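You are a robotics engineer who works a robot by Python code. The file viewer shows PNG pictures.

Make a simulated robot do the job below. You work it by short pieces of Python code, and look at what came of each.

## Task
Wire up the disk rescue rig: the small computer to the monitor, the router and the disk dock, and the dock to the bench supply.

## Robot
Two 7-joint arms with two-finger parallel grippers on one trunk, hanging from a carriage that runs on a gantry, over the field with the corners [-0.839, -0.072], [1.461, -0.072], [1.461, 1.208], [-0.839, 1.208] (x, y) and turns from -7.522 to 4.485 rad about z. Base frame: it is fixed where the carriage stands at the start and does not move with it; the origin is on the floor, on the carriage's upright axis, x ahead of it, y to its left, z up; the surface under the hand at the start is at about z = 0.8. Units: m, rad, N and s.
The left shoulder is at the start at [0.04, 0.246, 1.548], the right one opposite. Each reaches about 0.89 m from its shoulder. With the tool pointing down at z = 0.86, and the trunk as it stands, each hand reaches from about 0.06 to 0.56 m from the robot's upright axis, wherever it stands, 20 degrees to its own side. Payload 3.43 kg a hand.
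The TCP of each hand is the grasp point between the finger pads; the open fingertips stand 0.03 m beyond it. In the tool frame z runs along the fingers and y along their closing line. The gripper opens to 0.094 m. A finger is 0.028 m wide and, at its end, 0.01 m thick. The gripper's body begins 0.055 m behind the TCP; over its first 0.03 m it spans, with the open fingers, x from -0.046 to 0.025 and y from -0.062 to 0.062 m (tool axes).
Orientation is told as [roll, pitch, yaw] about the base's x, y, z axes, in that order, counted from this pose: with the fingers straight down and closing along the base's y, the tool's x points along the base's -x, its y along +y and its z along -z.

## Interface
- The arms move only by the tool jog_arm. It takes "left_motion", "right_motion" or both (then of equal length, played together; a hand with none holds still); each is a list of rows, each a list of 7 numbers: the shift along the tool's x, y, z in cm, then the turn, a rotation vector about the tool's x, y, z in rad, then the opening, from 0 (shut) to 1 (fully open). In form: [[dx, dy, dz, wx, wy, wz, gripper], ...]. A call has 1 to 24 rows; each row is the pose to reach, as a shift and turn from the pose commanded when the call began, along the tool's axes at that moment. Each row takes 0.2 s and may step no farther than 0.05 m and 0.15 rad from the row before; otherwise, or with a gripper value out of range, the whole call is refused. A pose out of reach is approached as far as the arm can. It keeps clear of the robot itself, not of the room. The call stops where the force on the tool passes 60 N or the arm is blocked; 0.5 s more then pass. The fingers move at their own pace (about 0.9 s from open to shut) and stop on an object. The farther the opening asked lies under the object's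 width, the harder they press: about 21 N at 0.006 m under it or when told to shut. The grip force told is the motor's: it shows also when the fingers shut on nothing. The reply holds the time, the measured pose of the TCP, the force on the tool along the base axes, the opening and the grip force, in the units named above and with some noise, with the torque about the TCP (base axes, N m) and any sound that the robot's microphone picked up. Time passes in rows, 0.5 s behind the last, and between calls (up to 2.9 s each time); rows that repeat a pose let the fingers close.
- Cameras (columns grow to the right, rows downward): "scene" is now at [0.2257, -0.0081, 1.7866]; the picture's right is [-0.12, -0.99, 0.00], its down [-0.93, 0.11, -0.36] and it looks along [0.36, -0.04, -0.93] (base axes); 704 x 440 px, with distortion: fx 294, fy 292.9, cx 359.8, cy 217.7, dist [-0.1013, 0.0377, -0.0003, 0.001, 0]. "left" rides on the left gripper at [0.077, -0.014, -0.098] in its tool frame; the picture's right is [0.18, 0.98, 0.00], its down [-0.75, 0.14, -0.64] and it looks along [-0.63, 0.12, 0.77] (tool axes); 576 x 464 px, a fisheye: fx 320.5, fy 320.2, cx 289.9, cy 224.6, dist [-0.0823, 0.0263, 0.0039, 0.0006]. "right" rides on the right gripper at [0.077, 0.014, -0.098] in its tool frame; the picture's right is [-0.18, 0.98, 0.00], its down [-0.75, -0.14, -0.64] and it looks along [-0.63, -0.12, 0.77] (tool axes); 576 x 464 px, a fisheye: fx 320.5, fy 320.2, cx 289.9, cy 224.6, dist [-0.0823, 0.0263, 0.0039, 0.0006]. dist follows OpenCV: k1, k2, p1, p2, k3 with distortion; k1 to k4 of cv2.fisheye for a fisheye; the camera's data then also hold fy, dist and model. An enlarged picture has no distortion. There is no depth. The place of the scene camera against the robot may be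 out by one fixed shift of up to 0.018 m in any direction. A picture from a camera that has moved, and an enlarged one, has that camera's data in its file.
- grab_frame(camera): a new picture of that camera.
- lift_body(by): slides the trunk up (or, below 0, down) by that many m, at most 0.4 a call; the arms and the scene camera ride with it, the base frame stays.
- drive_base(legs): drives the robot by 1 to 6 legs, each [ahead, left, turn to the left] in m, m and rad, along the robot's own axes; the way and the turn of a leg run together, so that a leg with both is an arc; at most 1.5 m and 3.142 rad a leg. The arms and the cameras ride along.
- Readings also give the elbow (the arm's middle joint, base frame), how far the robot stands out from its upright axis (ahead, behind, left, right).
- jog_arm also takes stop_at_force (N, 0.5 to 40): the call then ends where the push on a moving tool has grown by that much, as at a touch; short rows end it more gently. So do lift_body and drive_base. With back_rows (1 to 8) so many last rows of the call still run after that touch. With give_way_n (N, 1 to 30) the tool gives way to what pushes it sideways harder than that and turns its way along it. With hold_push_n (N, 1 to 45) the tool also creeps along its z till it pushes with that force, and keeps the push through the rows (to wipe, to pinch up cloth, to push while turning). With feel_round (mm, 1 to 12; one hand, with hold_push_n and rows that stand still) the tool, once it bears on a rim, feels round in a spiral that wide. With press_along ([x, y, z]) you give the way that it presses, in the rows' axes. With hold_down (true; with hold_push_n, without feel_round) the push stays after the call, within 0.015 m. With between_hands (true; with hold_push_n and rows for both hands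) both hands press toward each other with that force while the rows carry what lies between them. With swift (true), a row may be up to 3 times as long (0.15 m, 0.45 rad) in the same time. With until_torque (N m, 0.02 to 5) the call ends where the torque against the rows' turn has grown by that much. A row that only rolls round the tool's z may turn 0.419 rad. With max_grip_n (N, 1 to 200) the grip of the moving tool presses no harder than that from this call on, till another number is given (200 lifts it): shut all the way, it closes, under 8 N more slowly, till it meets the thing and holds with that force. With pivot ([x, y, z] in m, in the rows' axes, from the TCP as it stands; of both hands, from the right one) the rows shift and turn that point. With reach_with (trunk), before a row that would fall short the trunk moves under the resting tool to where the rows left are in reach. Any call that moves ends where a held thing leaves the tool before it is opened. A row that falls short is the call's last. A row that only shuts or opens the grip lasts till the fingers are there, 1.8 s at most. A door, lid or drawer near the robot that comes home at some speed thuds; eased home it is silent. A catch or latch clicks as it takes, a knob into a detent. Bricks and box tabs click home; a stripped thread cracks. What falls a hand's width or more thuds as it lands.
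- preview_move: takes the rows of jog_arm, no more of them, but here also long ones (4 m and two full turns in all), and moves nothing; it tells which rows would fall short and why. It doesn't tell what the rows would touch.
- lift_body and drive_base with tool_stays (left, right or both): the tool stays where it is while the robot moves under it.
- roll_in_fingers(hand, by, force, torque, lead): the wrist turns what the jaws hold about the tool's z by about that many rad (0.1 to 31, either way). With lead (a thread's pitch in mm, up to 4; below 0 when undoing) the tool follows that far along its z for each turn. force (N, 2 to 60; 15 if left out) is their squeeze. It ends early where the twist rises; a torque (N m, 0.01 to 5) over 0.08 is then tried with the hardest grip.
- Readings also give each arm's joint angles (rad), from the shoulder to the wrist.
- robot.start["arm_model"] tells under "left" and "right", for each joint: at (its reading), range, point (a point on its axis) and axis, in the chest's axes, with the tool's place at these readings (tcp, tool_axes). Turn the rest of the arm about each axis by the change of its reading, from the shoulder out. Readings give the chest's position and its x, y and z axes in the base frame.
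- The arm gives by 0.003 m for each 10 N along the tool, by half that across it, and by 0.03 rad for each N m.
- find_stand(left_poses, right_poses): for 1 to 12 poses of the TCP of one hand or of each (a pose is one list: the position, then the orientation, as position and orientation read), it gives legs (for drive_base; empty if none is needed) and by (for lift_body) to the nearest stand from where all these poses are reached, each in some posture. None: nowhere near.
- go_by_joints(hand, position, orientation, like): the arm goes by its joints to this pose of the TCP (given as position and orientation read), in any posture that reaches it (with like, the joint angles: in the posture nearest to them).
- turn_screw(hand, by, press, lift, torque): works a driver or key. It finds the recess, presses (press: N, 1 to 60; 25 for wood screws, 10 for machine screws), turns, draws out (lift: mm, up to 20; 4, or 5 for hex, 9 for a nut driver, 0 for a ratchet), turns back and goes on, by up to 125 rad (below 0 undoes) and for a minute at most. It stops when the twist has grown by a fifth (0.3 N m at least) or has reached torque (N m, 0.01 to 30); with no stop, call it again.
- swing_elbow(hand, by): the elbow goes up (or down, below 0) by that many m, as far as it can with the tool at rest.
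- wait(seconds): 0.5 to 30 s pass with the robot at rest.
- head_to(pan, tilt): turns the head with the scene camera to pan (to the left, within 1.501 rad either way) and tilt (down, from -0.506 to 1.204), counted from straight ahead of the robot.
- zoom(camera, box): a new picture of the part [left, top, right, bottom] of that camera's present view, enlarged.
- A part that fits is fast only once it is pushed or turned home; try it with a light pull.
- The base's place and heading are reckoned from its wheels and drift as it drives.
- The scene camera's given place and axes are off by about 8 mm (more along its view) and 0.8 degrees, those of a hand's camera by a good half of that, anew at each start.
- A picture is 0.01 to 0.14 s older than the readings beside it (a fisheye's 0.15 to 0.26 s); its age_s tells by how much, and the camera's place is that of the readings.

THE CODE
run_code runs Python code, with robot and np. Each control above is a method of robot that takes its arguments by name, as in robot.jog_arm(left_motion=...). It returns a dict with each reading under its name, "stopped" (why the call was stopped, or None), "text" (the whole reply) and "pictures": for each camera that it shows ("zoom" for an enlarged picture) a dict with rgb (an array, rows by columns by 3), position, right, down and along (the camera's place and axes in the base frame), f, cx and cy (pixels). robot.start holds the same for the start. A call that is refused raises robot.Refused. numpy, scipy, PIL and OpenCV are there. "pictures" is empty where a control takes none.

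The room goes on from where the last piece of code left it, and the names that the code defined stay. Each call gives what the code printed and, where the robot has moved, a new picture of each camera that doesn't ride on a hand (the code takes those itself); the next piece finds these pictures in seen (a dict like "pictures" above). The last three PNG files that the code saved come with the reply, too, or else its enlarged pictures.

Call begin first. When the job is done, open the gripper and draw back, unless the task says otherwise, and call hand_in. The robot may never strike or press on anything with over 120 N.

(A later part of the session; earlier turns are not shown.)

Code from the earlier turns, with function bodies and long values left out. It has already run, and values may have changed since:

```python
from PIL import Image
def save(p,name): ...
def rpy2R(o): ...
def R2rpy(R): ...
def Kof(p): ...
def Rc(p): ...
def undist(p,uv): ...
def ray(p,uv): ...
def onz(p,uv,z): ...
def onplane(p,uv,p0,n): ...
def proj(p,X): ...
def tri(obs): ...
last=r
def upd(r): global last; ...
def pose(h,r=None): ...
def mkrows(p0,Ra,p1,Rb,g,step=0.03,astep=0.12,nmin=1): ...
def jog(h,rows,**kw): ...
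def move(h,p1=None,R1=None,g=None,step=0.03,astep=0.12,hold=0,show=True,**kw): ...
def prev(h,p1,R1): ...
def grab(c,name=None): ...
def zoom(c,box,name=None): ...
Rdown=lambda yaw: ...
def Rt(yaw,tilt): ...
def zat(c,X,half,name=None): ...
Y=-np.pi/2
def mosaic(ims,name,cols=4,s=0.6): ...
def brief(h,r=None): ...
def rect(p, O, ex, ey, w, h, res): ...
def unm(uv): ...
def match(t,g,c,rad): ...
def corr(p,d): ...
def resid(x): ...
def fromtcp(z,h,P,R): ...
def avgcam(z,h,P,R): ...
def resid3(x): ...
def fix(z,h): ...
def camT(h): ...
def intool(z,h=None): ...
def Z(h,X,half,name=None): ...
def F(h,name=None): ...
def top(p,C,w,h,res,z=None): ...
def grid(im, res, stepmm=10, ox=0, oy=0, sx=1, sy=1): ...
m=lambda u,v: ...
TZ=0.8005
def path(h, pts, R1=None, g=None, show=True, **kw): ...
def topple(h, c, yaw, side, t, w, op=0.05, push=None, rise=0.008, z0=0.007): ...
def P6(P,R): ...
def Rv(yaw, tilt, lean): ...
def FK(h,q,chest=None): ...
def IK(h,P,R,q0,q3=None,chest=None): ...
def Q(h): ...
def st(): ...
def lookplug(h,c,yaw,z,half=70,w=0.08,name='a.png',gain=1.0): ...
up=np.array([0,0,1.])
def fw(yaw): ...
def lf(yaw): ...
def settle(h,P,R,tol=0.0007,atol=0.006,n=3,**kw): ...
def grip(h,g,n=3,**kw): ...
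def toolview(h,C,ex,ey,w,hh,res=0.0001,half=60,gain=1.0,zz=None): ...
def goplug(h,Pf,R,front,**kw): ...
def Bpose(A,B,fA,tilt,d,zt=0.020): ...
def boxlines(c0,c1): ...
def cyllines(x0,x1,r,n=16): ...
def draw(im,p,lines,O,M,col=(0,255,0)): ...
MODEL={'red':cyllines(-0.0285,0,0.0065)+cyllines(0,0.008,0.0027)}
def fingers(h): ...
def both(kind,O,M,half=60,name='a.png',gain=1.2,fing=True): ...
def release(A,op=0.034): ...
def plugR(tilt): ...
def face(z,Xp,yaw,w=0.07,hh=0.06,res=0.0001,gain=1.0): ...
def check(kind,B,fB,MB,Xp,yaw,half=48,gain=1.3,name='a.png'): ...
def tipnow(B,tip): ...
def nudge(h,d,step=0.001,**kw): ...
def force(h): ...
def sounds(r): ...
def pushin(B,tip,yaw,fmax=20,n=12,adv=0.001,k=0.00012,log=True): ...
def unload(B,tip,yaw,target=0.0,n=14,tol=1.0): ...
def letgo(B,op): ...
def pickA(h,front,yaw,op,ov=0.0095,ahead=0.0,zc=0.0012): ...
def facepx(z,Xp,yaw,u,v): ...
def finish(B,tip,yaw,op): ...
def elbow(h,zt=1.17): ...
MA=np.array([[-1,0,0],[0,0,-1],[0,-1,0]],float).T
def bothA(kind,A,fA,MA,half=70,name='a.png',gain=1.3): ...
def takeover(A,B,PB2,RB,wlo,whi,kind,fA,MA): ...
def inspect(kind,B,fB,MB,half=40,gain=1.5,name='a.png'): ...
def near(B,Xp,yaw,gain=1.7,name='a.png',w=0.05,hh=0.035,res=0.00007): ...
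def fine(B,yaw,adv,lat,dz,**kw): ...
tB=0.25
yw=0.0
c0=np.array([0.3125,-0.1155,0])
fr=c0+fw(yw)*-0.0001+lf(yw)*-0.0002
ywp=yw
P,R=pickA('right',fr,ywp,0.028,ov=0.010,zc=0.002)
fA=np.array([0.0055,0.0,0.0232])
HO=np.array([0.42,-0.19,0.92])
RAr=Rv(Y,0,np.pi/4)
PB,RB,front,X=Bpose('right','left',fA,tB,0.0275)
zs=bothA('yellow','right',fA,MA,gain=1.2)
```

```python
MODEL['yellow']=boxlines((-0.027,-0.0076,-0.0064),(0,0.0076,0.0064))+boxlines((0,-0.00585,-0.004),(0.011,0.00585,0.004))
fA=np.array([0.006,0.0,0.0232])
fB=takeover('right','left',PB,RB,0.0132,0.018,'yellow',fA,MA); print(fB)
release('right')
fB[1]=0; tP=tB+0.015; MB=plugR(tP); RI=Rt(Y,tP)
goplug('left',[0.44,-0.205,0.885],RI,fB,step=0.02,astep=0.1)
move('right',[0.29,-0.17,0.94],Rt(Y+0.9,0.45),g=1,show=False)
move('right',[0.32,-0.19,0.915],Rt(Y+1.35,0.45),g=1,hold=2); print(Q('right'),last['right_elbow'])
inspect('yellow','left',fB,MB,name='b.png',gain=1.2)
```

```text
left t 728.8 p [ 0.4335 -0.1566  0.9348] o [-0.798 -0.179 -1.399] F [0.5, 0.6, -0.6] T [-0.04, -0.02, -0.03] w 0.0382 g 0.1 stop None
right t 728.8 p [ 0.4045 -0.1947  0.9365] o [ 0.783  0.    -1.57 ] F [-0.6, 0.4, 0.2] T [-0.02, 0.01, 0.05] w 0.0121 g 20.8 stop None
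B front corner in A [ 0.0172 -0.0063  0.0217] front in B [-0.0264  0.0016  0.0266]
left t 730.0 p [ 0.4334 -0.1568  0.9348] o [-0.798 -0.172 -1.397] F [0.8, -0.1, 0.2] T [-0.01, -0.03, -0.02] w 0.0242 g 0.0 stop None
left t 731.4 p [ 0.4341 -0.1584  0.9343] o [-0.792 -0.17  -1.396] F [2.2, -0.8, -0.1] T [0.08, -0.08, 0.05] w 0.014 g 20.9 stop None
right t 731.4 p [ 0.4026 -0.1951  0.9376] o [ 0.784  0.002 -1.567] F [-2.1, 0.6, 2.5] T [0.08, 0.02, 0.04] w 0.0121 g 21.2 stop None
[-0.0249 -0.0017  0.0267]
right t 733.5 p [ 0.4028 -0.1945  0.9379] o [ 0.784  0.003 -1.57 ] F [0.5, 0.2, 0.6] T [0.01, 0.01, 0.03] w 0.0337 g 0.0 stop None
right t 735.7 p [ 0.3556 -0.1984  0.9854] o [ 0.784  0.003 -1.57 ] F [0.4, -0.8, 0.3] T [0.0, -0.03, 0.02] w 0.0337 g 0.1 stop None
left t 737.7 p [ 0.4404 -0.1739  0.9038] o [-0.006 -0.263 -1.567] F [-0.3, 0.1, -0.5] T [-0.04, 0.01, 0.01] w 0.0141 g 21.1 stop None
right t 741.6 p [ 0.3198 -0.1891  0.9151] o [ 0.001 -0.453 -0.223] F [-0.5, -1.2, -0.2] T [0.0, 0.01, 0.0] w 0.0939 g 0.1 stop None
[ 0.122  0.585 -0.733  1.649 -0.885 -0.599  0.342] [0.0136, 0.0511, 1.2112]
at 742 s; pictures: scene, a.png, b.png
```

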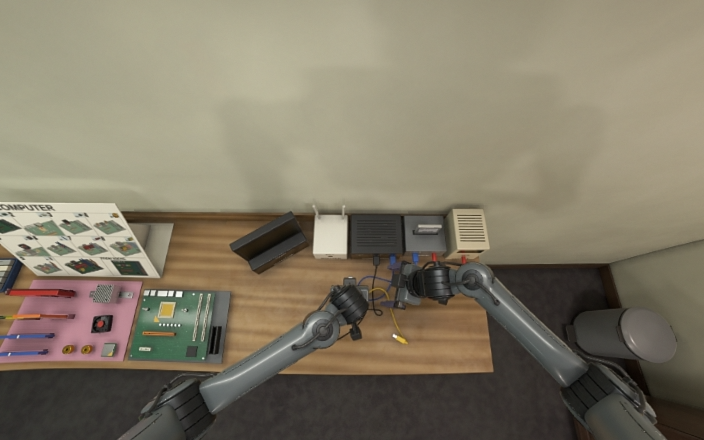

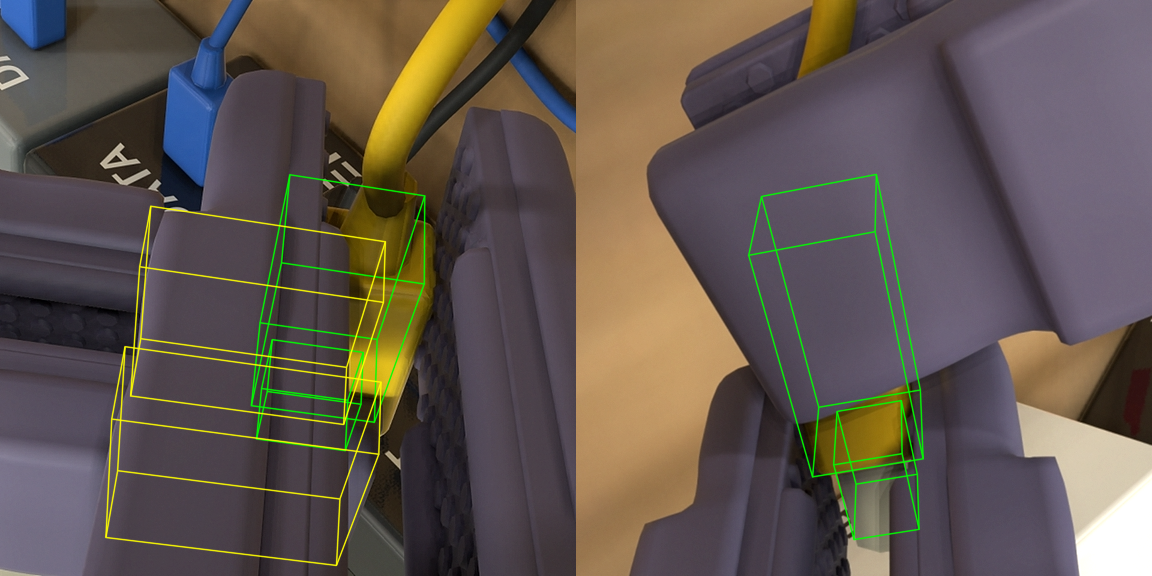

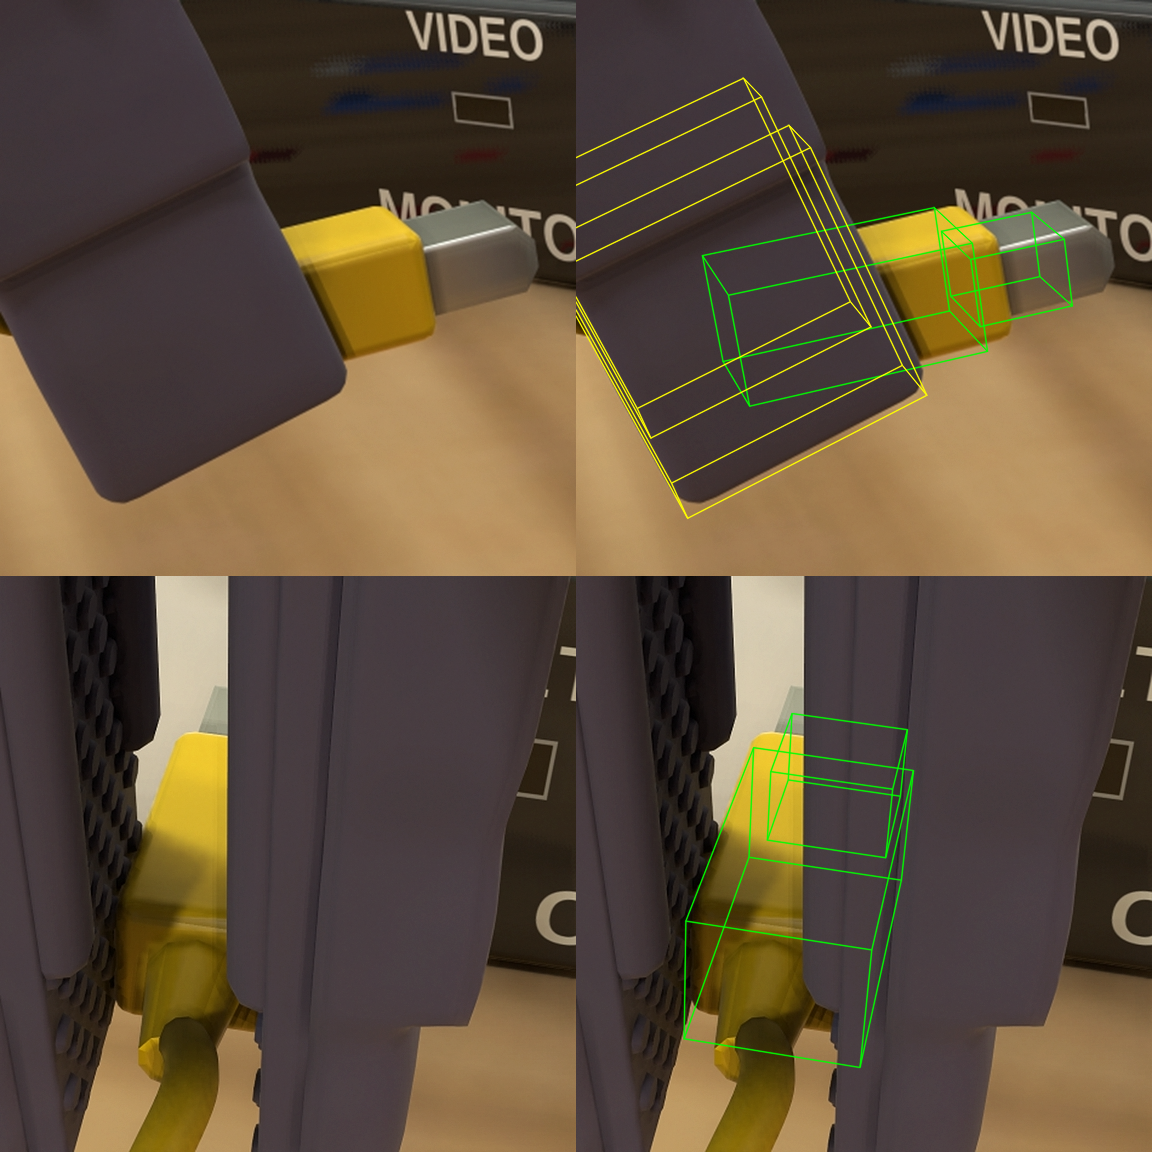

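```python
fB=fB+MB[:,0]*0.0027+MB[:,2]*0.0008; tP=0.228; MB=plugR(tP); RI=Rt(Y,tP); tipB=fB+MB[:,0]*0.013
XP=np.array([0.4122,-0.291,0.8403])
move('right',XP+[-0.165,0.10,0.065],Rt(Y+1.0,0.45),hold=1,step=0.015); print(Q('right'),last['right_elbow'])
goplug('left',XP+[0.0,0.028,0.005],RI,tipB,step=0.01,stop_at_force=4)
goplug('left',XP+[0,0.007,0.0],RI,tipB,step=0.004,stop_at_force=3,hold=2); print(tipnow('left',tipB),Q('left'))
def near(B,Xp,yaw,gain=1.7,name='a.png',w=0.05,hh=0.035,res=0.00007):
    ims=[]
    for h in ('left','right'):
        z=Z(h,Xp-fw(yaw)*0.003,48); zs[h]=z; ims.append(face(z,Xp,yaw,w,hh,res=res,gain=gain))
    mosaic(ims,name,cols=2,s=1)
    for h in ('left','right'):
        d=zs[h]['position']-Xp; D=-d@fw(yaw); print(h,'per mm advance: lateral %.2f up %.2f'%(d@lf(yaw)/D,d[2]/D),'dist %.3f'%D)
near('left',XP,Y,w=0.06,hh=0.04,gain=1.6)
```

```text
right t 743.0 p [ 0.2484 -0.1914  0.906 ] o [ 0.005 -0.45  -0.573] F [0.2, 0.8, 0.3] T [0.03, 0.02, 0.01] w 0.0939 g 0.0 stop None
[-0.049  0.695 -0.609  1.707 -0.691 -0.574  0.473] [-0.0191, 0.0962, 1.2304]
left t 746.0 p [ 0.4106 -0.2168  0.8659] o [ 0.001 -0.229 -1.573] F [-0.7, -0.8, 0.3] T [0.01, -0.02, 0.0] w 0.014 g 20.8 stop None
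left t 747.9 p [ 0.4145 -0.2384  0.8594] o [ 0.001 -0.229 -1.573] F [-0.4, -0.6, -0.5] T [-0.02, 0.01, 0.02] w 0.014 g 21.2 stop None
[ 0.4144 -0.2844  0.8397] [ 0.183  0.026 -0.911  1.201  0.045 -1.15   0.853]
left per mm advance: lateral -0.09 up 0.62 dist 0.147
right per mm advance: lateral -1.43 up 0.67 dist 0.174
at 748 s; pictures: scene, a.png
```

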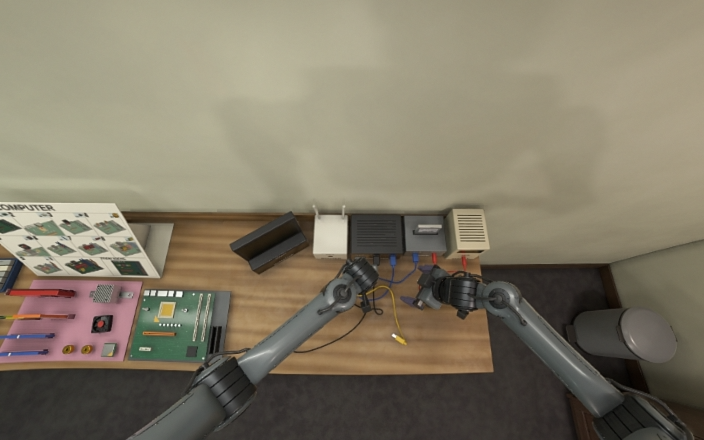

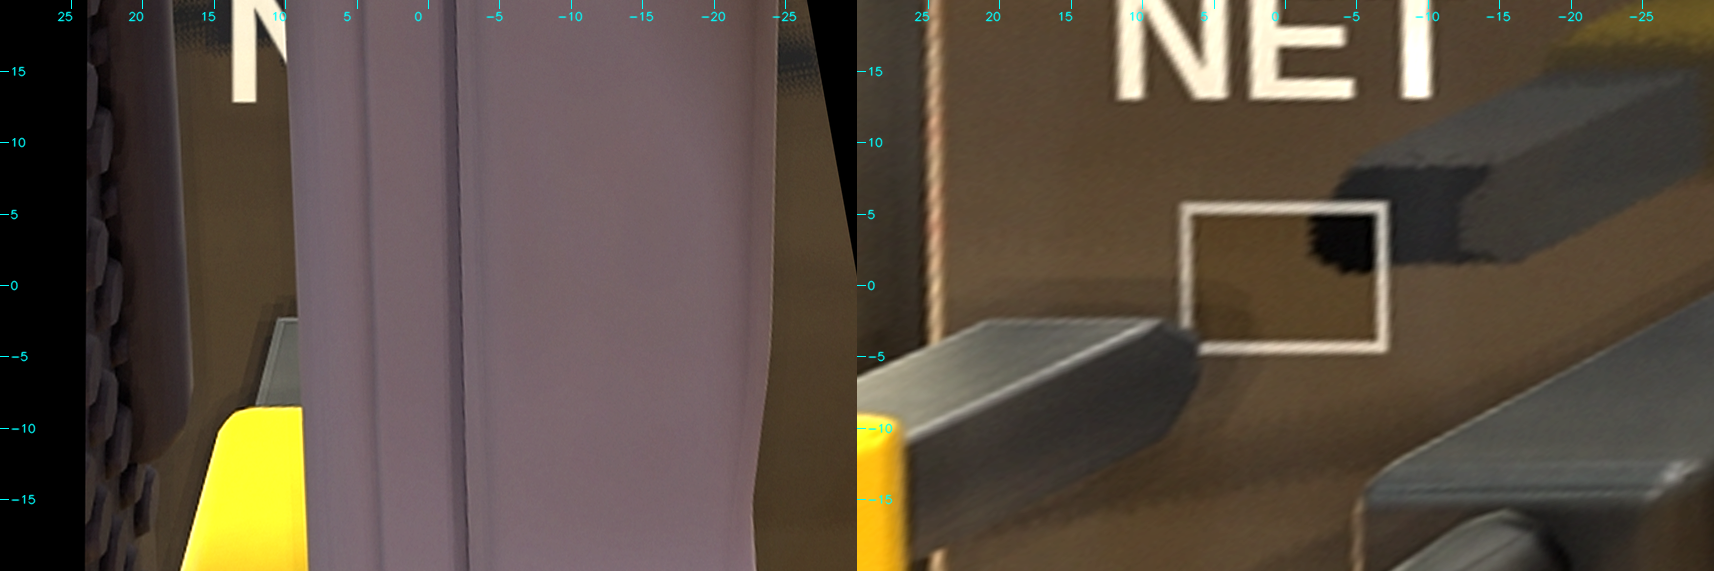

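```python
fine('left',Y,5.0,-1.2,0.6,stop_at_force=3)
near('left',XP,Y,gain=1.6)
```

```text
left t 749.6 p [ 0.4128 -0.2437  0.8602] o [ 0.001 -0.229 -1.573] F [-0.1, 0.1, -0.4] T [0.0, 0.02, 0.02] w 0.014 g 20.8 stop None
left per mm advance: lateral -0.11 up 0.65 dist 0.142
right per mm advance: lateral -1.43 up 0.67 dist 0.174
at 750 s; pictures: scene, a.png
```

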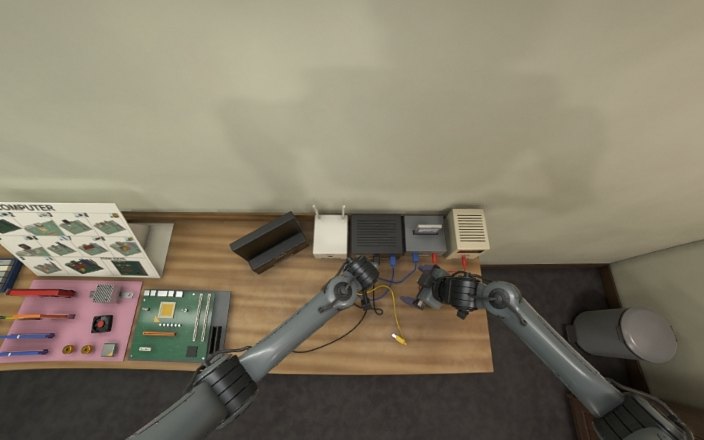

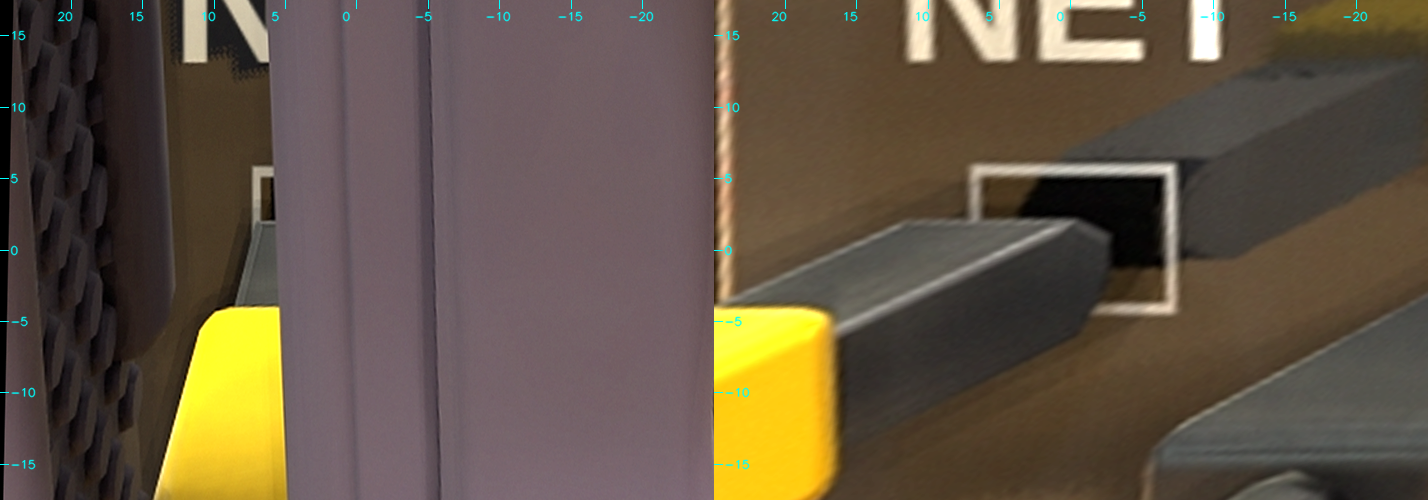

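```python
fine('left',Y,5.5,-0.4,0,stop_at_force=4); print(force('left'),tipnow('left',tipB))
near('left',XP,Y,gain=1.6)
```

```text
left t 751.5 p [ 0.412  -0.2476  0.8609] o [ 0.001 -0.229 -1.573] F [-0.1, 2.0, 0.2] T [0.07, 0.0, -0.03] w 0.014 g 20.8 stop None
(array([0.7, 2.8, 0.8]), array([ 0.05,  0.02, -0.02])) [ 0.4119 -0.2937  0.8412]
left per mm advance: lateral -0.12 up 0.68 dist 0.137
right per mm advance: lateral -1.44 up 0.66 dist 0.173
at 752 s; pictures: scene, a.png
```

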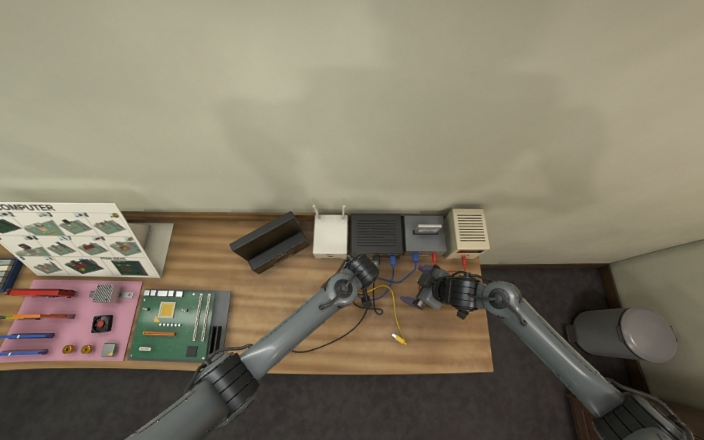

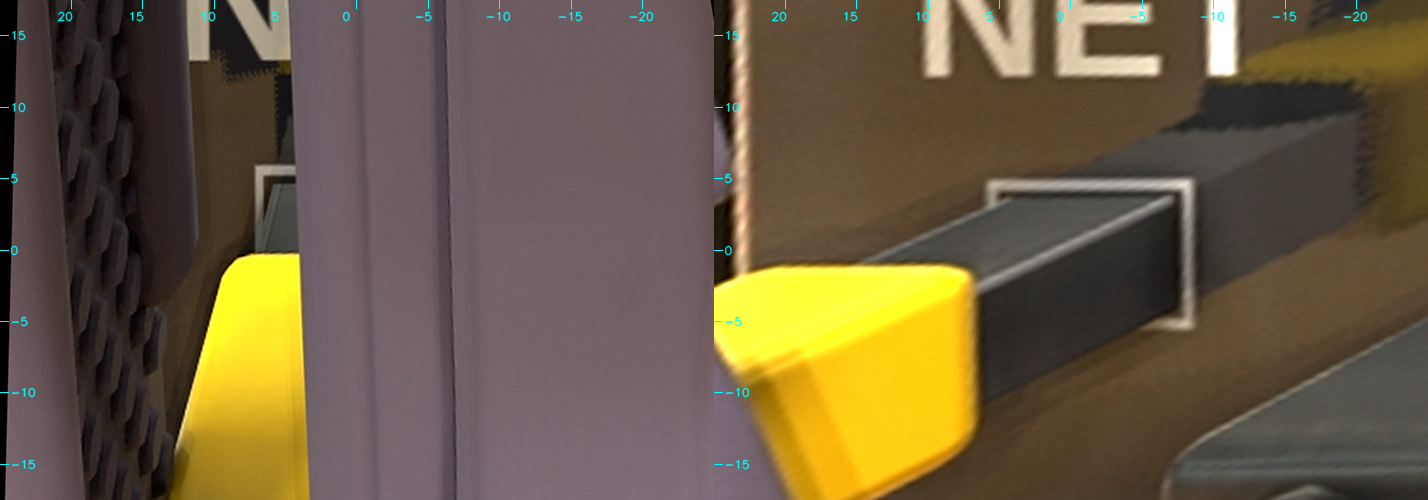

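```python
pushin('left',tipB,Y,fmax=18,n=26,adv=0.0013,k=0.00015)
near('left',XP,Y,gain=1.4)
```

```text
0 push 3.4 side 0.0 up 1.5 T [ 0.02 -0.01 -0.03] tip [ 0.4127 -0.2937  0.8416] w 0.014 []
1 push 4.8 side -0.5 up 0.9 T [0.01 0.01 0.  ] tip [ 0.4127 -0.2941  0.8416] w 0.014 []
2 push 3.1 side -0.1 up 1.3 T [0.07 0.01 0.02] tip [ 0.4127 -0.2972  0.8406] w 0.014 []
3 push 4.0 side 0.5 up 2.1 T [ 0.05  0.   -0.01] tip [ 0.4127 -0.2976  0.8406] w 0.014 []
4 push 6.1 side -0.6 up -0.2 T [ 0.14  0.06 -0.01] tip [ 0.4122 -0.2985  0.8396] w 0.014 []
5 push 7.0 side 0.8 up -0.6 T [0.1 0.  0. ] tip [ 0.4122 -0.2989  0.8396] w 0.014 []
6 push 8.1 side -0.4 up 0.4 T [ 0.15  0.04 -0.02] tip [ 0.4131 -0.2981  0.8403] w 0.014 []
7 push 10.3 side 0.2 up 1.0 T [ 0.13 -0.02  0.05] tip [ 0.413  -0.2994  0.84  ] w 0.014 []
8 push 10.8 side 1.6 up 2.6 T [ 0.12 -0.05  0.02] tip [ 0.4129 -0.2998  0.84  ] w 0.014 []
9 push 8.9 side 1.3 up 1.1 T [0.11 0.01 0.02] tip [ 0.4135 -0.3023  0.8402] w 0.014 ['heard: snap']
10 push 9.1 side -1.9 up 0.0 T [ 0.14  0.01 -0.02] tip [ 0.4127 -0.3029  0.8395] w 0.014 []
11 push 9.9 side 1.5 up 1.4 T [0.13 0.   0.03] tip [ 0.4116 -0.3038  0.8407] w 0.014 []
12 push 11.5 side 1.0 up 2.3 T [0.1  0.02 0.  ] tip [ 0.4116 -0.3039  0.8407] w 0.014 []
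13 push 16.2 side 1.6 up 4.2 T [ 0.16 -0.04  0.07] tip [ 0.4116 -0.304   0.8408] w 0.014 []
14 push 16.9 side -0.6 up 2.0 T [ 0.18 -0.01  0.  ] tip [ 0.4128 -0.3051  0.841 ] w 0.014 []
15 push 15.7 side 0.1 up 1.6 T [0.22 0.02 0.04] tip [ 0.4128 -0.3053  0.841 ] w 0.014 []
16 push 20.0 side 0.4 up 2.5 T [ 0.28  0.01 -0.01] tip [ 0.413  -0.3055  0.8409] w 0.014 []
left per mm advance: lateral -0.13 up 0.77 dist 0.124
right per mm advance: lateral -1.41 up 0.65 dist 0.177
at 776 s; pictures: scene, a.png
```

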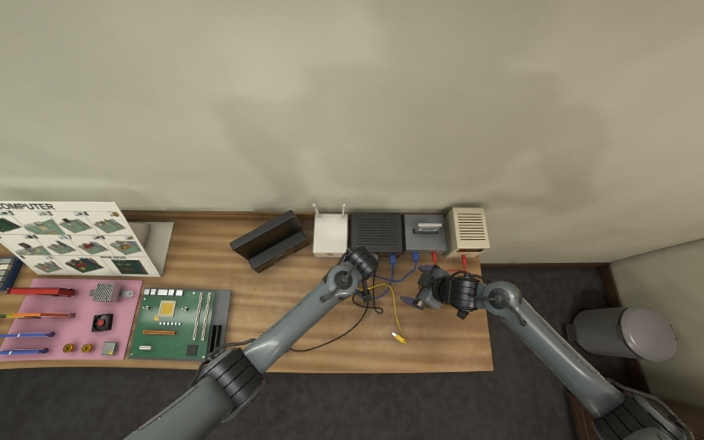

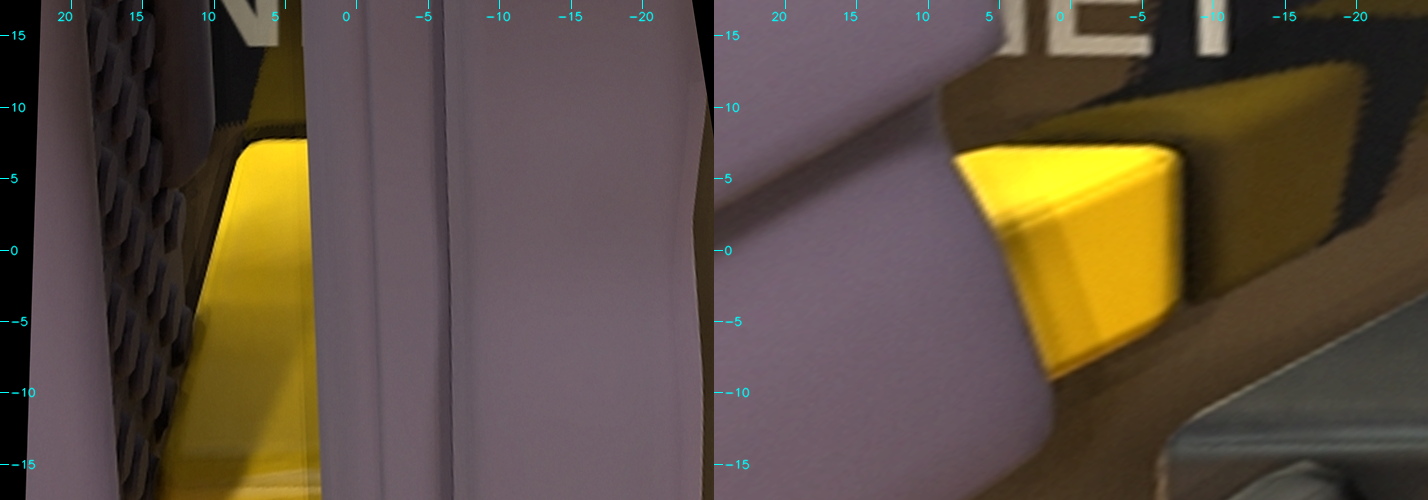

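```python
finish('left',tipB,Y,0.029)
move('left',[0.60,-0.15,0.97],Rt(Y,0.3),show=False); elbow('left',1.19)
z=Z('right',XP+[0,0.02,0],70,'c.png')
move('right',[0.27,-0.12,0.94],Rt(-0.6,0.2),show=False); elbow('right',1.19)
move('right',[0.305,-0.055,0.91],Rt(-0.6,0.0),hold=2); print(Q('right'),last['right_elbow']); fr_=F('right','b.png')
zoom('scene',[300,240,500,380],'a.png');
```

```text
push 14.6 side -0.8 up 0.4 tip [ 0.4129 -0.3055  0.8409] []
 push 8.2 side -0.8 up 0.2 tip [ 0.4129 -0.3055  0.8411] []
 push 3.5 side -0.4 up -0.1 tip [ 0.4129 -0.3055  0.8411] []
 push 2.8 side -0.9 up -0.9 tip [ 0.413  -0.3054  0.8411] []
 push 2.6 side -1.1 up -0.8 tip [ 0.413  -0.3054  0.841 ] []
 push -0.2 side -0.1 up -3.4 tip [ 0.413  -0.3054  0.8411] []
 push -0.6 side -0.5 up -3.2 tip [ 0.413  -0.3054  0.8412] []
 push 2.3 side -0.9 up -4.1 tip [ 0.4131 -0.3054  0.8414] []
 push 3.1 side -1.3 up -3.5 tip [ 0.413  -0.3054  0.8416] []
 push 0.3 side -0.3 up -3.5 tip [ 0.413  -0.3054  0.8417] []
 push -1.0 side 0.2 up -0.9 tip [ 0.4129 -0.3053  0.8416] []
 push -1.5 side 1.8 up 0.0 tip [ 0.4131 -0.3053  0.8417] []
 push -1.1 side 2.0 up -0.2 tip [ 0.4131 -0.3053  0.8417] []
 push -4.1 side 0.5 up -1.9 tip [ 0.4131 -0.3053  0.8417] []
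 push -0.7 side 1.1 up 0.1 tip [ 0.4132 -0.3052  0.8417] []
 push -3.4 side -0.4 up -1.1 tip [ 0.413  -0.3053  0.8418] []
 push 0.5 side -0.9 up 0.0 tip [ 0.413  -0.3053  0.8419] []
 push 3.2 side 0.0 up 0.1 tip [ 0.413  -0.3053  0.8418] []
 push 2.9 side -0.4 up 0.2 tip [ 0.413  -0.3053  0.8419] []
 push 5.6 side -0.4 up 0.5 tip [ 0.413  -0.3053  0.8418] []
 push 4.2 side 0.0 up -0.2 tip [ 0.413  -0.3053  0.8418] []
 push 2.8 side -0.4 up 1.4 tip [ 0.4131 -0.3053  0.8417] []
 push 1.8 side -0.4 up 0.3 tip [ 0.413  -0.3053  0.8417] []
left t 808.4 p [ 0.4134 -0.2567  0.8604] o [-0.005 -0.229 -1.565] F [-1.0, 0.3, 0.6] T [0.03, 0.01, 0.02] w 0.029 g 0.0 stop None
left t 811.1 p [ 0.4157 -0.2409  0.9284] o [-0.005 -0.229 -1.565] F [-0.9, 0.8, -0.2] T [0.0, 0.02, -0.01] w 0.029 g 0.0 stop None
[-0.318  0.48  -0.532  2.058 -0.119 -1.29   0.798] [0.8172, 0.1911, 1.1993]
[-0.278  0.431 -0.321  1.936 -1.037 -1.117  0.55 ] [0.0477, 0.1665, 1.1986]
right t 816.3 p [ 0.3046 -0.053   0.9101] o [-0.001  0.002 -0.597] F [-0.5, 1.3, 0.4] T [0.01, 0.02, 0.03] w 0.0939 g 0.1 stop None
[-0.279  0.396 -0.562  1.88  -0.871 -1.353  0.559] [0.0679, 0.176, 1.1873]
at 816 s; pictures: scene, c.png, b.png, a.png
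```

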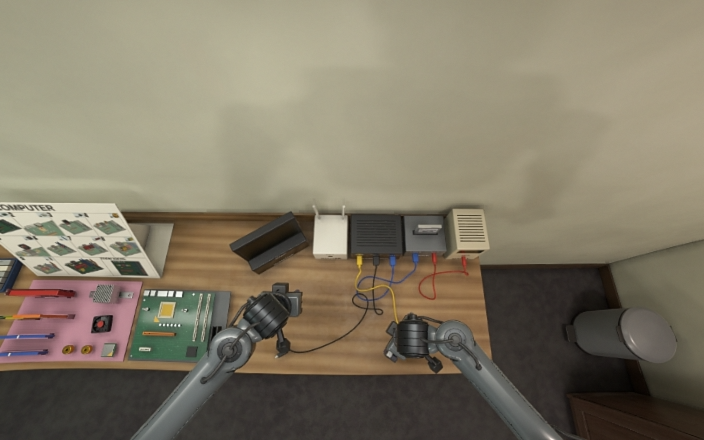

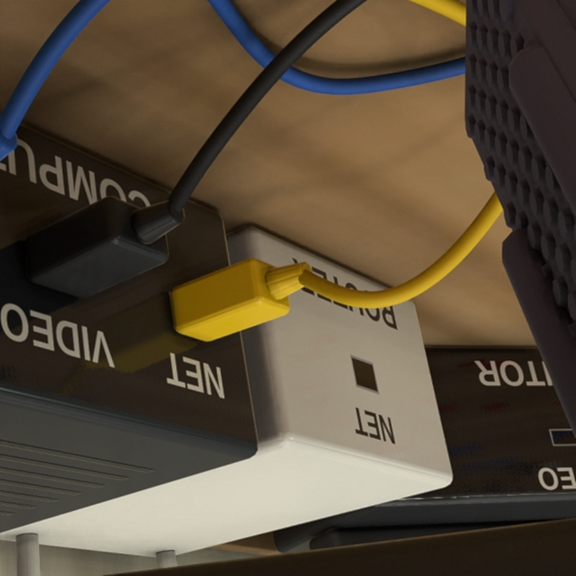

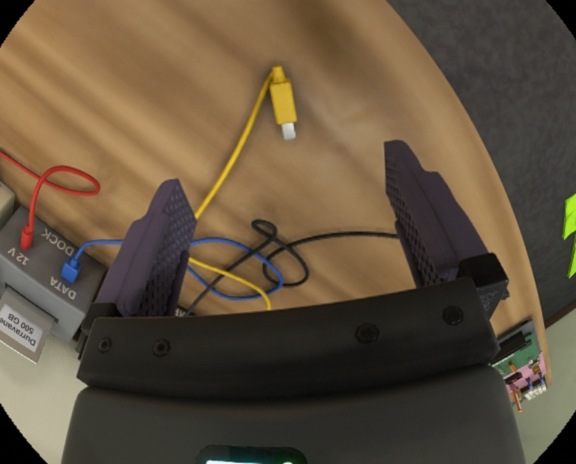

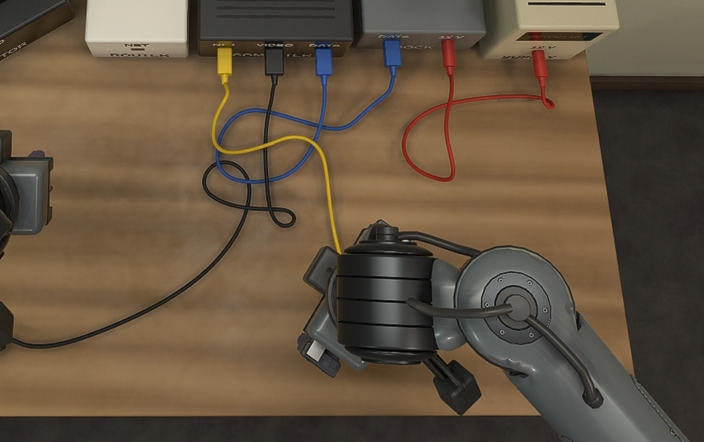

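```python
a=onz(fr_,(287,123),TZ+0.015); b=onz(fr_,(281,84),TZ+0.015); yw=np.arctan2(*(a-b)[[1,0]]); print(a,b,yw); c0=a.copy()
move('right',[a[0]+0.005,a[1]-0.003,0.895],Rt(yw,0),g=0.42,hold=2); print(Q('right'),last['right_elbow'])
zz=lookplug('right',c0,yw,TZ+0.015,w=0.1,half=80)
```

```text
[ 0.3033 -0.05    0.8155] [ 0.2821 -0.0338  0.8155] -0.6525131686662919
right t 817.2 p [ 0.309  -0.0551  0.8947] o [ 0.     0.002 -0.651] F [-0.3, -0.3, -0.3] T [0.01, 0.0, 0.0] w 0.0393 g 0.1 stop None
[-0.241  0.422 -0.635  1.833 -0.777 -1.314  0.585] [0.0637, 0.1616, 1.1903]
at 817 s; pictures: scene, a.png
```

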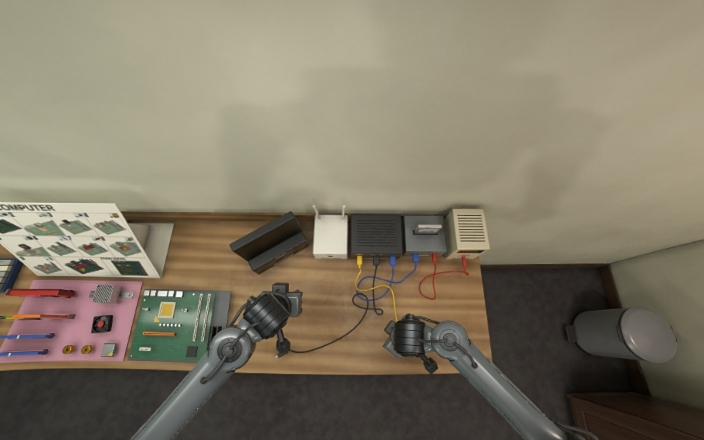

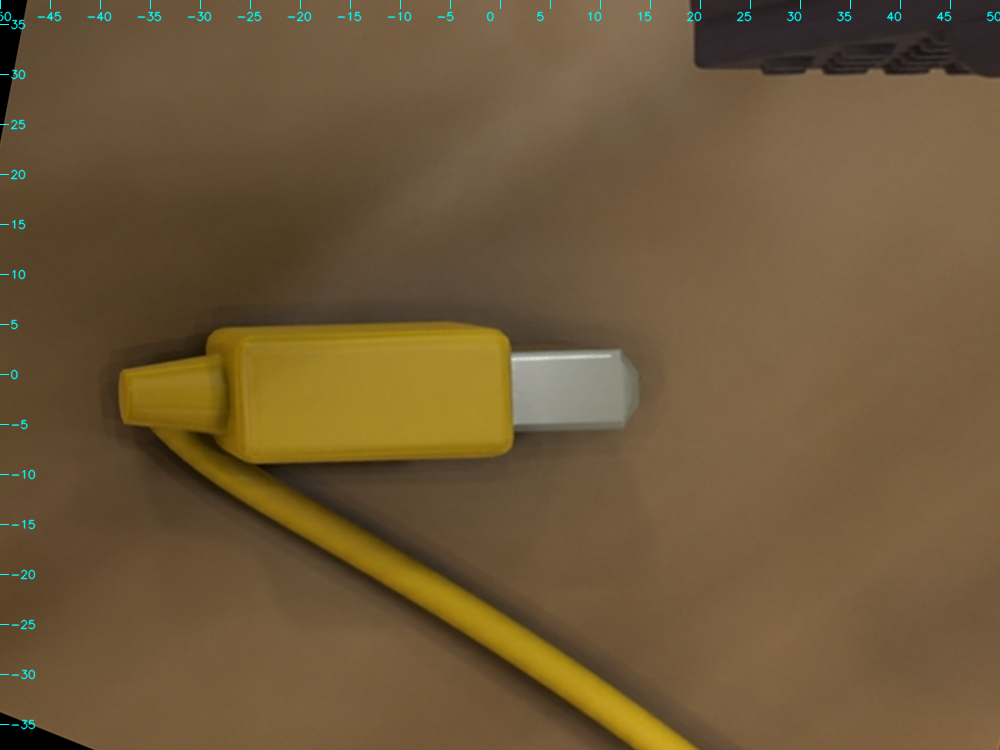

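```python
fr=c0+fw(yw)*0.0012+lf(yw)*-0.0018; ywp=yw+0.025
P,R=pickA('right',fr,ywp,0.021,ov=0.010,zc=0.0025,ahead=0.007); print(Q('right'))
Image.fromarray(toolview('right',[0.005,0,0.017],[-1,0,0],[0,-1,0],0.09,0.06,half=80,gain=1.3)).save('a.png')
```

```text
right t 823.3 p [ 0.3047 -0.0537  0.8335] o [ 0.004  0.006 -0.628] F [1.6, 0.8, 3.3] T [-0.04, 0.06, 0.01] w 0.0211 g 0.0 stop stopped in row 1 (right hand): the force on the tool changed by as much as was asked; the commanded pose now lies on the row's line, as far along as the tool got
   >> stopped in row 1 (right hand): the force on the tool changed by as much as was asked; the commanded pose now lies on the row's line, as far along as the tool got
[-0.105  0.478 -0.86   1.625 -0.552 -1.133  0.515]
at 823 s; pictures: scene, a.png
```

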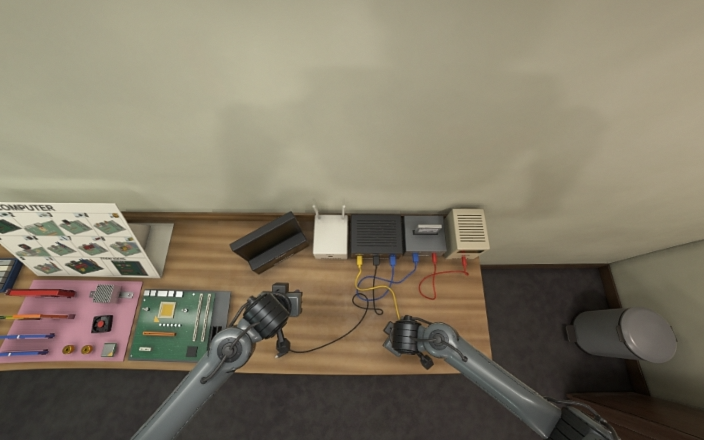

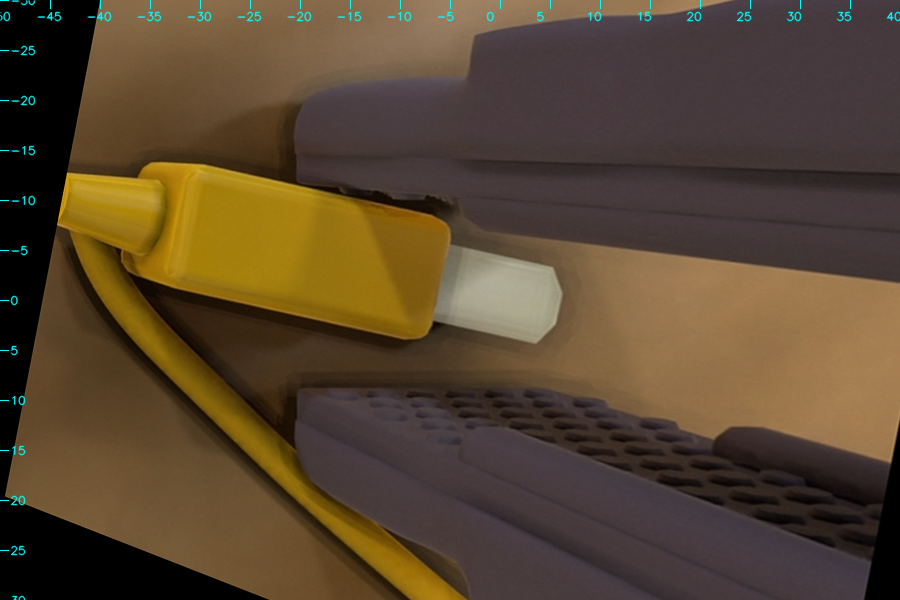

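```python
fine('right',ywp,0,0,3.0)
P,R=pose('right'); frn=P+R@np.array([0.006,0.0022,0]); ywp=ywp-0.205; R=Rt(ywp,0)
Pn=frn+fw(ywp)*0.0055; Pn[2]=TZ+0.03+0.0055
move('right',Pn,R,step=0.001,astep=0.04,stop_at_force=3,hold=1)
Image.fromarray(toolview('right',[0.005,0,0.0205],[-1,0,0],[0,-1,0],0.09,0.06,half=80,gain=1.3)).save('a.png')
```

```text
right t 824.4 p [ 0.3053 -0.0536  0.8345] o [ 0.006  0.006 -0.628] F [-0.4, -0.7, 0.6] T [0.02, 0.0, 0.02] w 0.0213 g 0.0 stop None
right t 826.1 p [ 0.304  -0.0532  0.8368] o [-0.006 -0.006 -0.835] F [0.6, 0.5, -1.4] T [0.0, -0.03, 0.01] w 0.0213 g 0.1 stop None
at 826 s; pictures: scene, a.png
```

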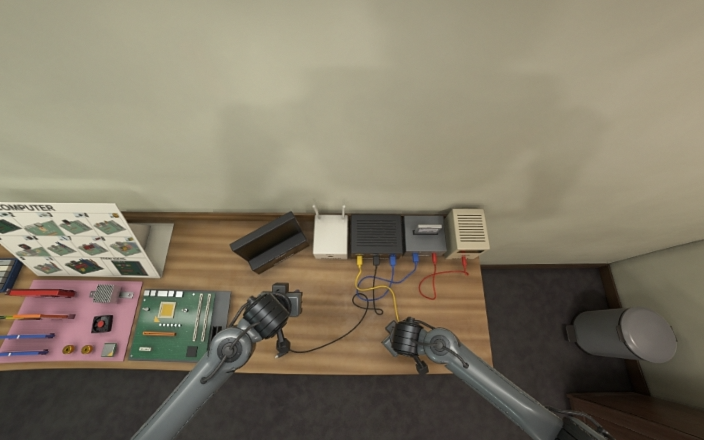

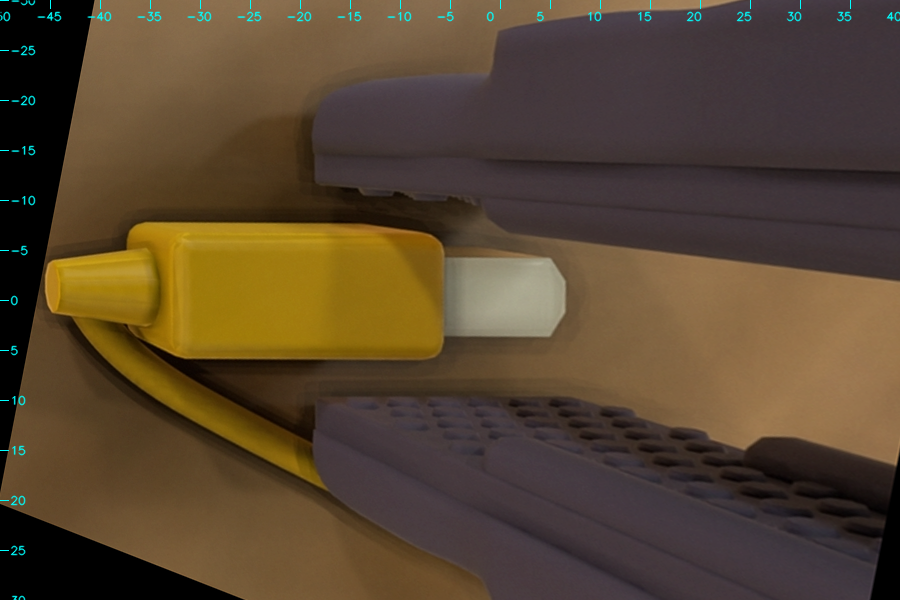

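```python
grip('right',0,4)
move('right',pose('right')[0]+up*0.06+fw(ywp)*0.02,R,step=0.01)
fA=np.array([0.0058,0.0003,0.028])
goplug('right',[0.39,-0.13,0.92],Rt(-1.2,0),fA,step=0.02,astep=0.08); print(Q('right'),last['right_elbow'])
Image.fromarray(toolview('right',[0.015,0,0.0205],[-1,0,0],[0,-1,0],0.07,0.04,half=70,gain=1.2)).save('b.png')
HO=np.array([0.45,-0.19,0.925])
prev('right',HO-RAr@fA,RAr)
goplug('right',HO,RAr,fA,step=0.02,astep=0.08); print(Q('right'),last['right_elbow'])
PB,RB,front,X=Bpose('right','left',fA,tB,0.0275)
move('left',PB-RB[:,2]*0.10,RB,g=0.036/0.094)
move('left',PB-RB[:,2]*0.03,RB,step=0.012,hold=1); print(Q('left'),last['left_elbow'])
zs=bothA('yellow','right',fA,MA,gain=1.2,half=85)
```

```text
right t 827.4 p [ 0.3039 -0.0532  0.8368] o [-0.006 -0.006 -0.835] F [-1.0, -0.1, -0.7] T [0.0, 0.02, 0.0] w 0.0121 g 20.8 stop None
right t 829.1 p [ 0.3184 -0.0668  0.8968] o [ 0.002  0.    -0.831] F [-0.7, -0.6, 0.0] T [-0.02, -0.01, -0.02] w 0.0121 g 20.8 stop None
right t 830.8 p [ 0.3917 -0.1357  0.9472] o [ 0.001  0.006 -1.197] F [0.3, 0.7, -0.1] T [-0.02, 0.01, -0.02] w 0.0121 g 21.0 stop None
[-0.159  0.075 -0.529  1.765 -0.571 -1.599  0.745] [0.1711, 0.1413, 1.1642]
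every row is in reach
right t 834.2 p [ 0.4292 -0.1957  0.9455] o [ 0.791 -0.002 -1.571] F [0.6, 0.2, -0.1] T [0.02, 0.02, 0.03] w 0.012 g 20.9 stop None
[-0.031 -0.068 -0.007  1.408 -1.335 -0.826  1.278] [0.2078, 0.0944, 1.1635]
left t 836.6 p [ 0.5306 -0.1329  1.0091] o [-0.798 -0.175 -1.39 ] F [-0.1, -0.2, 0.3] T [-0.01, 0.0, 0.0] w 0.036 g 0.0 stop None
left t 838.3 p [ 0.4828 -0.1501  0.9594] o [-0.796 -0.179 -1.392] F [-0.1, -0.3, 0.0] T [-0.01, 0.0, 0.01] w 0.036 g 0.1 stop None
[-0.267  0.361 -0.358  1.799 -0.836 -0.487  1.379] [0.7861, 0.178, 1.1857]
at 838 s; pictures: scene, b.png, a.png
```

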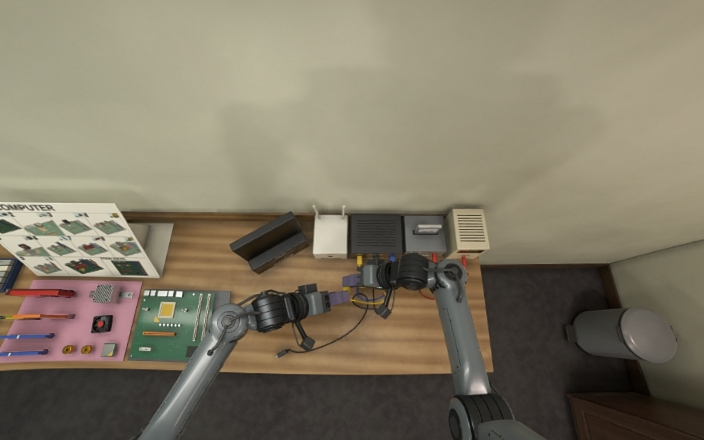

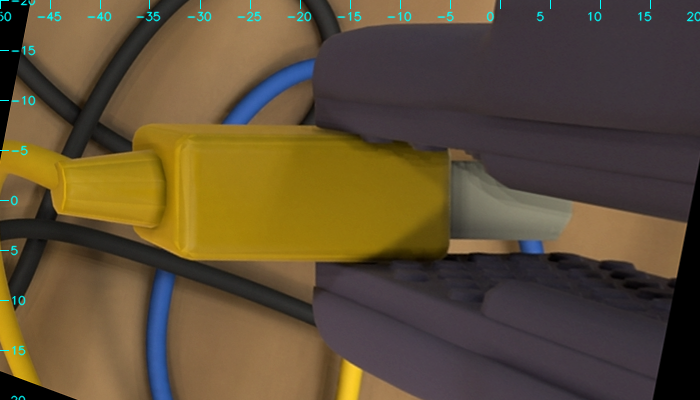

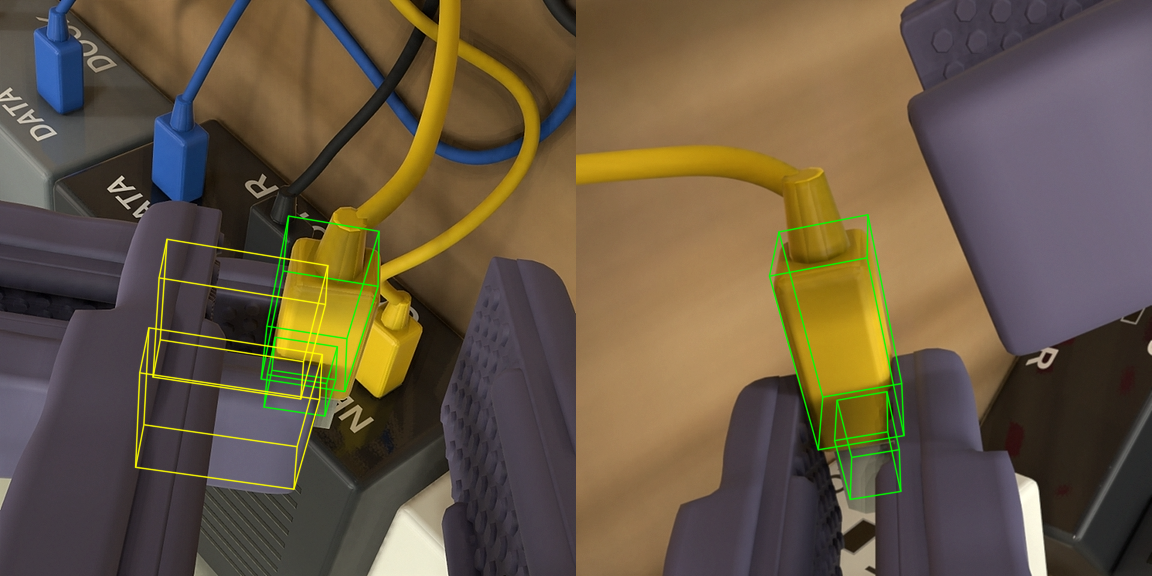

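```python
fA=np.array([0.005,0.0003,0.028])
fB=takeover('right','left',PB-RB[:,2]*0.001+RB[:,1]*0.0003,RB,0.0132,0.018,'yellow',fA,MA); print(fB)
release('right')
fB[1]=0; tP=0.235; MB=plugR(tP); RI=Rt(Y,tP)
goplug('left',[0.505,-0.205,0.885],RI,fB,step=0.02,astep=0.1)
move('right',[0.34,-0.17,0.94],Rt(Y+0.9,0.45),g=1,show=False)
move('right',[0.385,-0.19,0.915],Rt(Y+1.35,0.45),g=1,hold=2); print(Q('right'),last['right_elbow'])
inspect('yellow','left',fB,MB,name='b.png',gain=1.2)
```

```text
left t 842.7 p [ 0.463  -0.1572  0.9391] o [-0.796 -0.176 -1.394] F [0.3, 0.4, -0.4] T [-0.04, 0.02, -0.04] w 0.036 g 0.1 stop None
right t 842.7 p [ 0.4293 -0.1957  0.9457] o [ 0.788 -0.001 -1.567] F [-0.5, 0.6, -0.9] T [0.03, 0.0, 0.0] w 0.012 g 21.0 stop None
B front corner in A [ 0.0175 -0.0065  0.0286] front in B [-0.0278 -0.0006  0.0265]
left t 843.9 p [ 0.4629 -0.1571  0.9391] o [-0.796 -0.176 -1.394] F [-0.9, 0.5, -0.4] T [-0.01, 0.02, 0.01] w 0.024 g 0.3 stop None
left t 845.3 p [ 0.4631 -0.1571  0.9387] o [-0.794 -0.176 -1.39 ] F [1.0, 0.4, 0.1] T [-0.01, -0.03, 0.03] w 0.0141 g 21.2 stop None
right t 845.3 p [ 0.4282 -0.1965  0.9456] o [ 0.788 -0.001 -1.567] F [-0.3, -0.3, 1.5] T [0.02, 0.01, 0.01] w 0.012 g 20.7 stop None
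[-0.0284 -0.0018  0.0274]
right t 846.7 p [ 0.4294 -0.1954  0.9451] o [ 0.787 -0.002 -1.576] F [0.1, 0.0, 0.1] T [0.02, -0.01, 0.0] w 0.0339 g 0.0 stop None
right t 849.2 p [ 0.381  -0.1992  0.995 ] o [ 0.784 -0.002 -1.569] F [0.5, -0.2, 0.0] T [-0.01, -0.03, 0.0] w 0.0339 g 0.1 stop None
left t 851.3 p [ 0.5051 -0.1706  0.9044] o [-0.003 -0.236 -1.568] F [-0.7, -0.4, -0.1] T [0.02, 0.0, -0.03] w 0.0141 g 21.3 stop None
right t 855.0 p [ 0.3846 -0.1888  0.9155] o [ 0.001 -0.453 -0.219] F [-0.4, 0.5, -0.3] T [0.01, 0.02, 0.02] w 0.0939 g 0.1 stop None
[ 0.175  0.459 -0.817  1.604 -0.848 -0.695  0.365] [0.0557, 0.035, 1.1951]
at 855 s; pictures: scene, a.png, b.png
```

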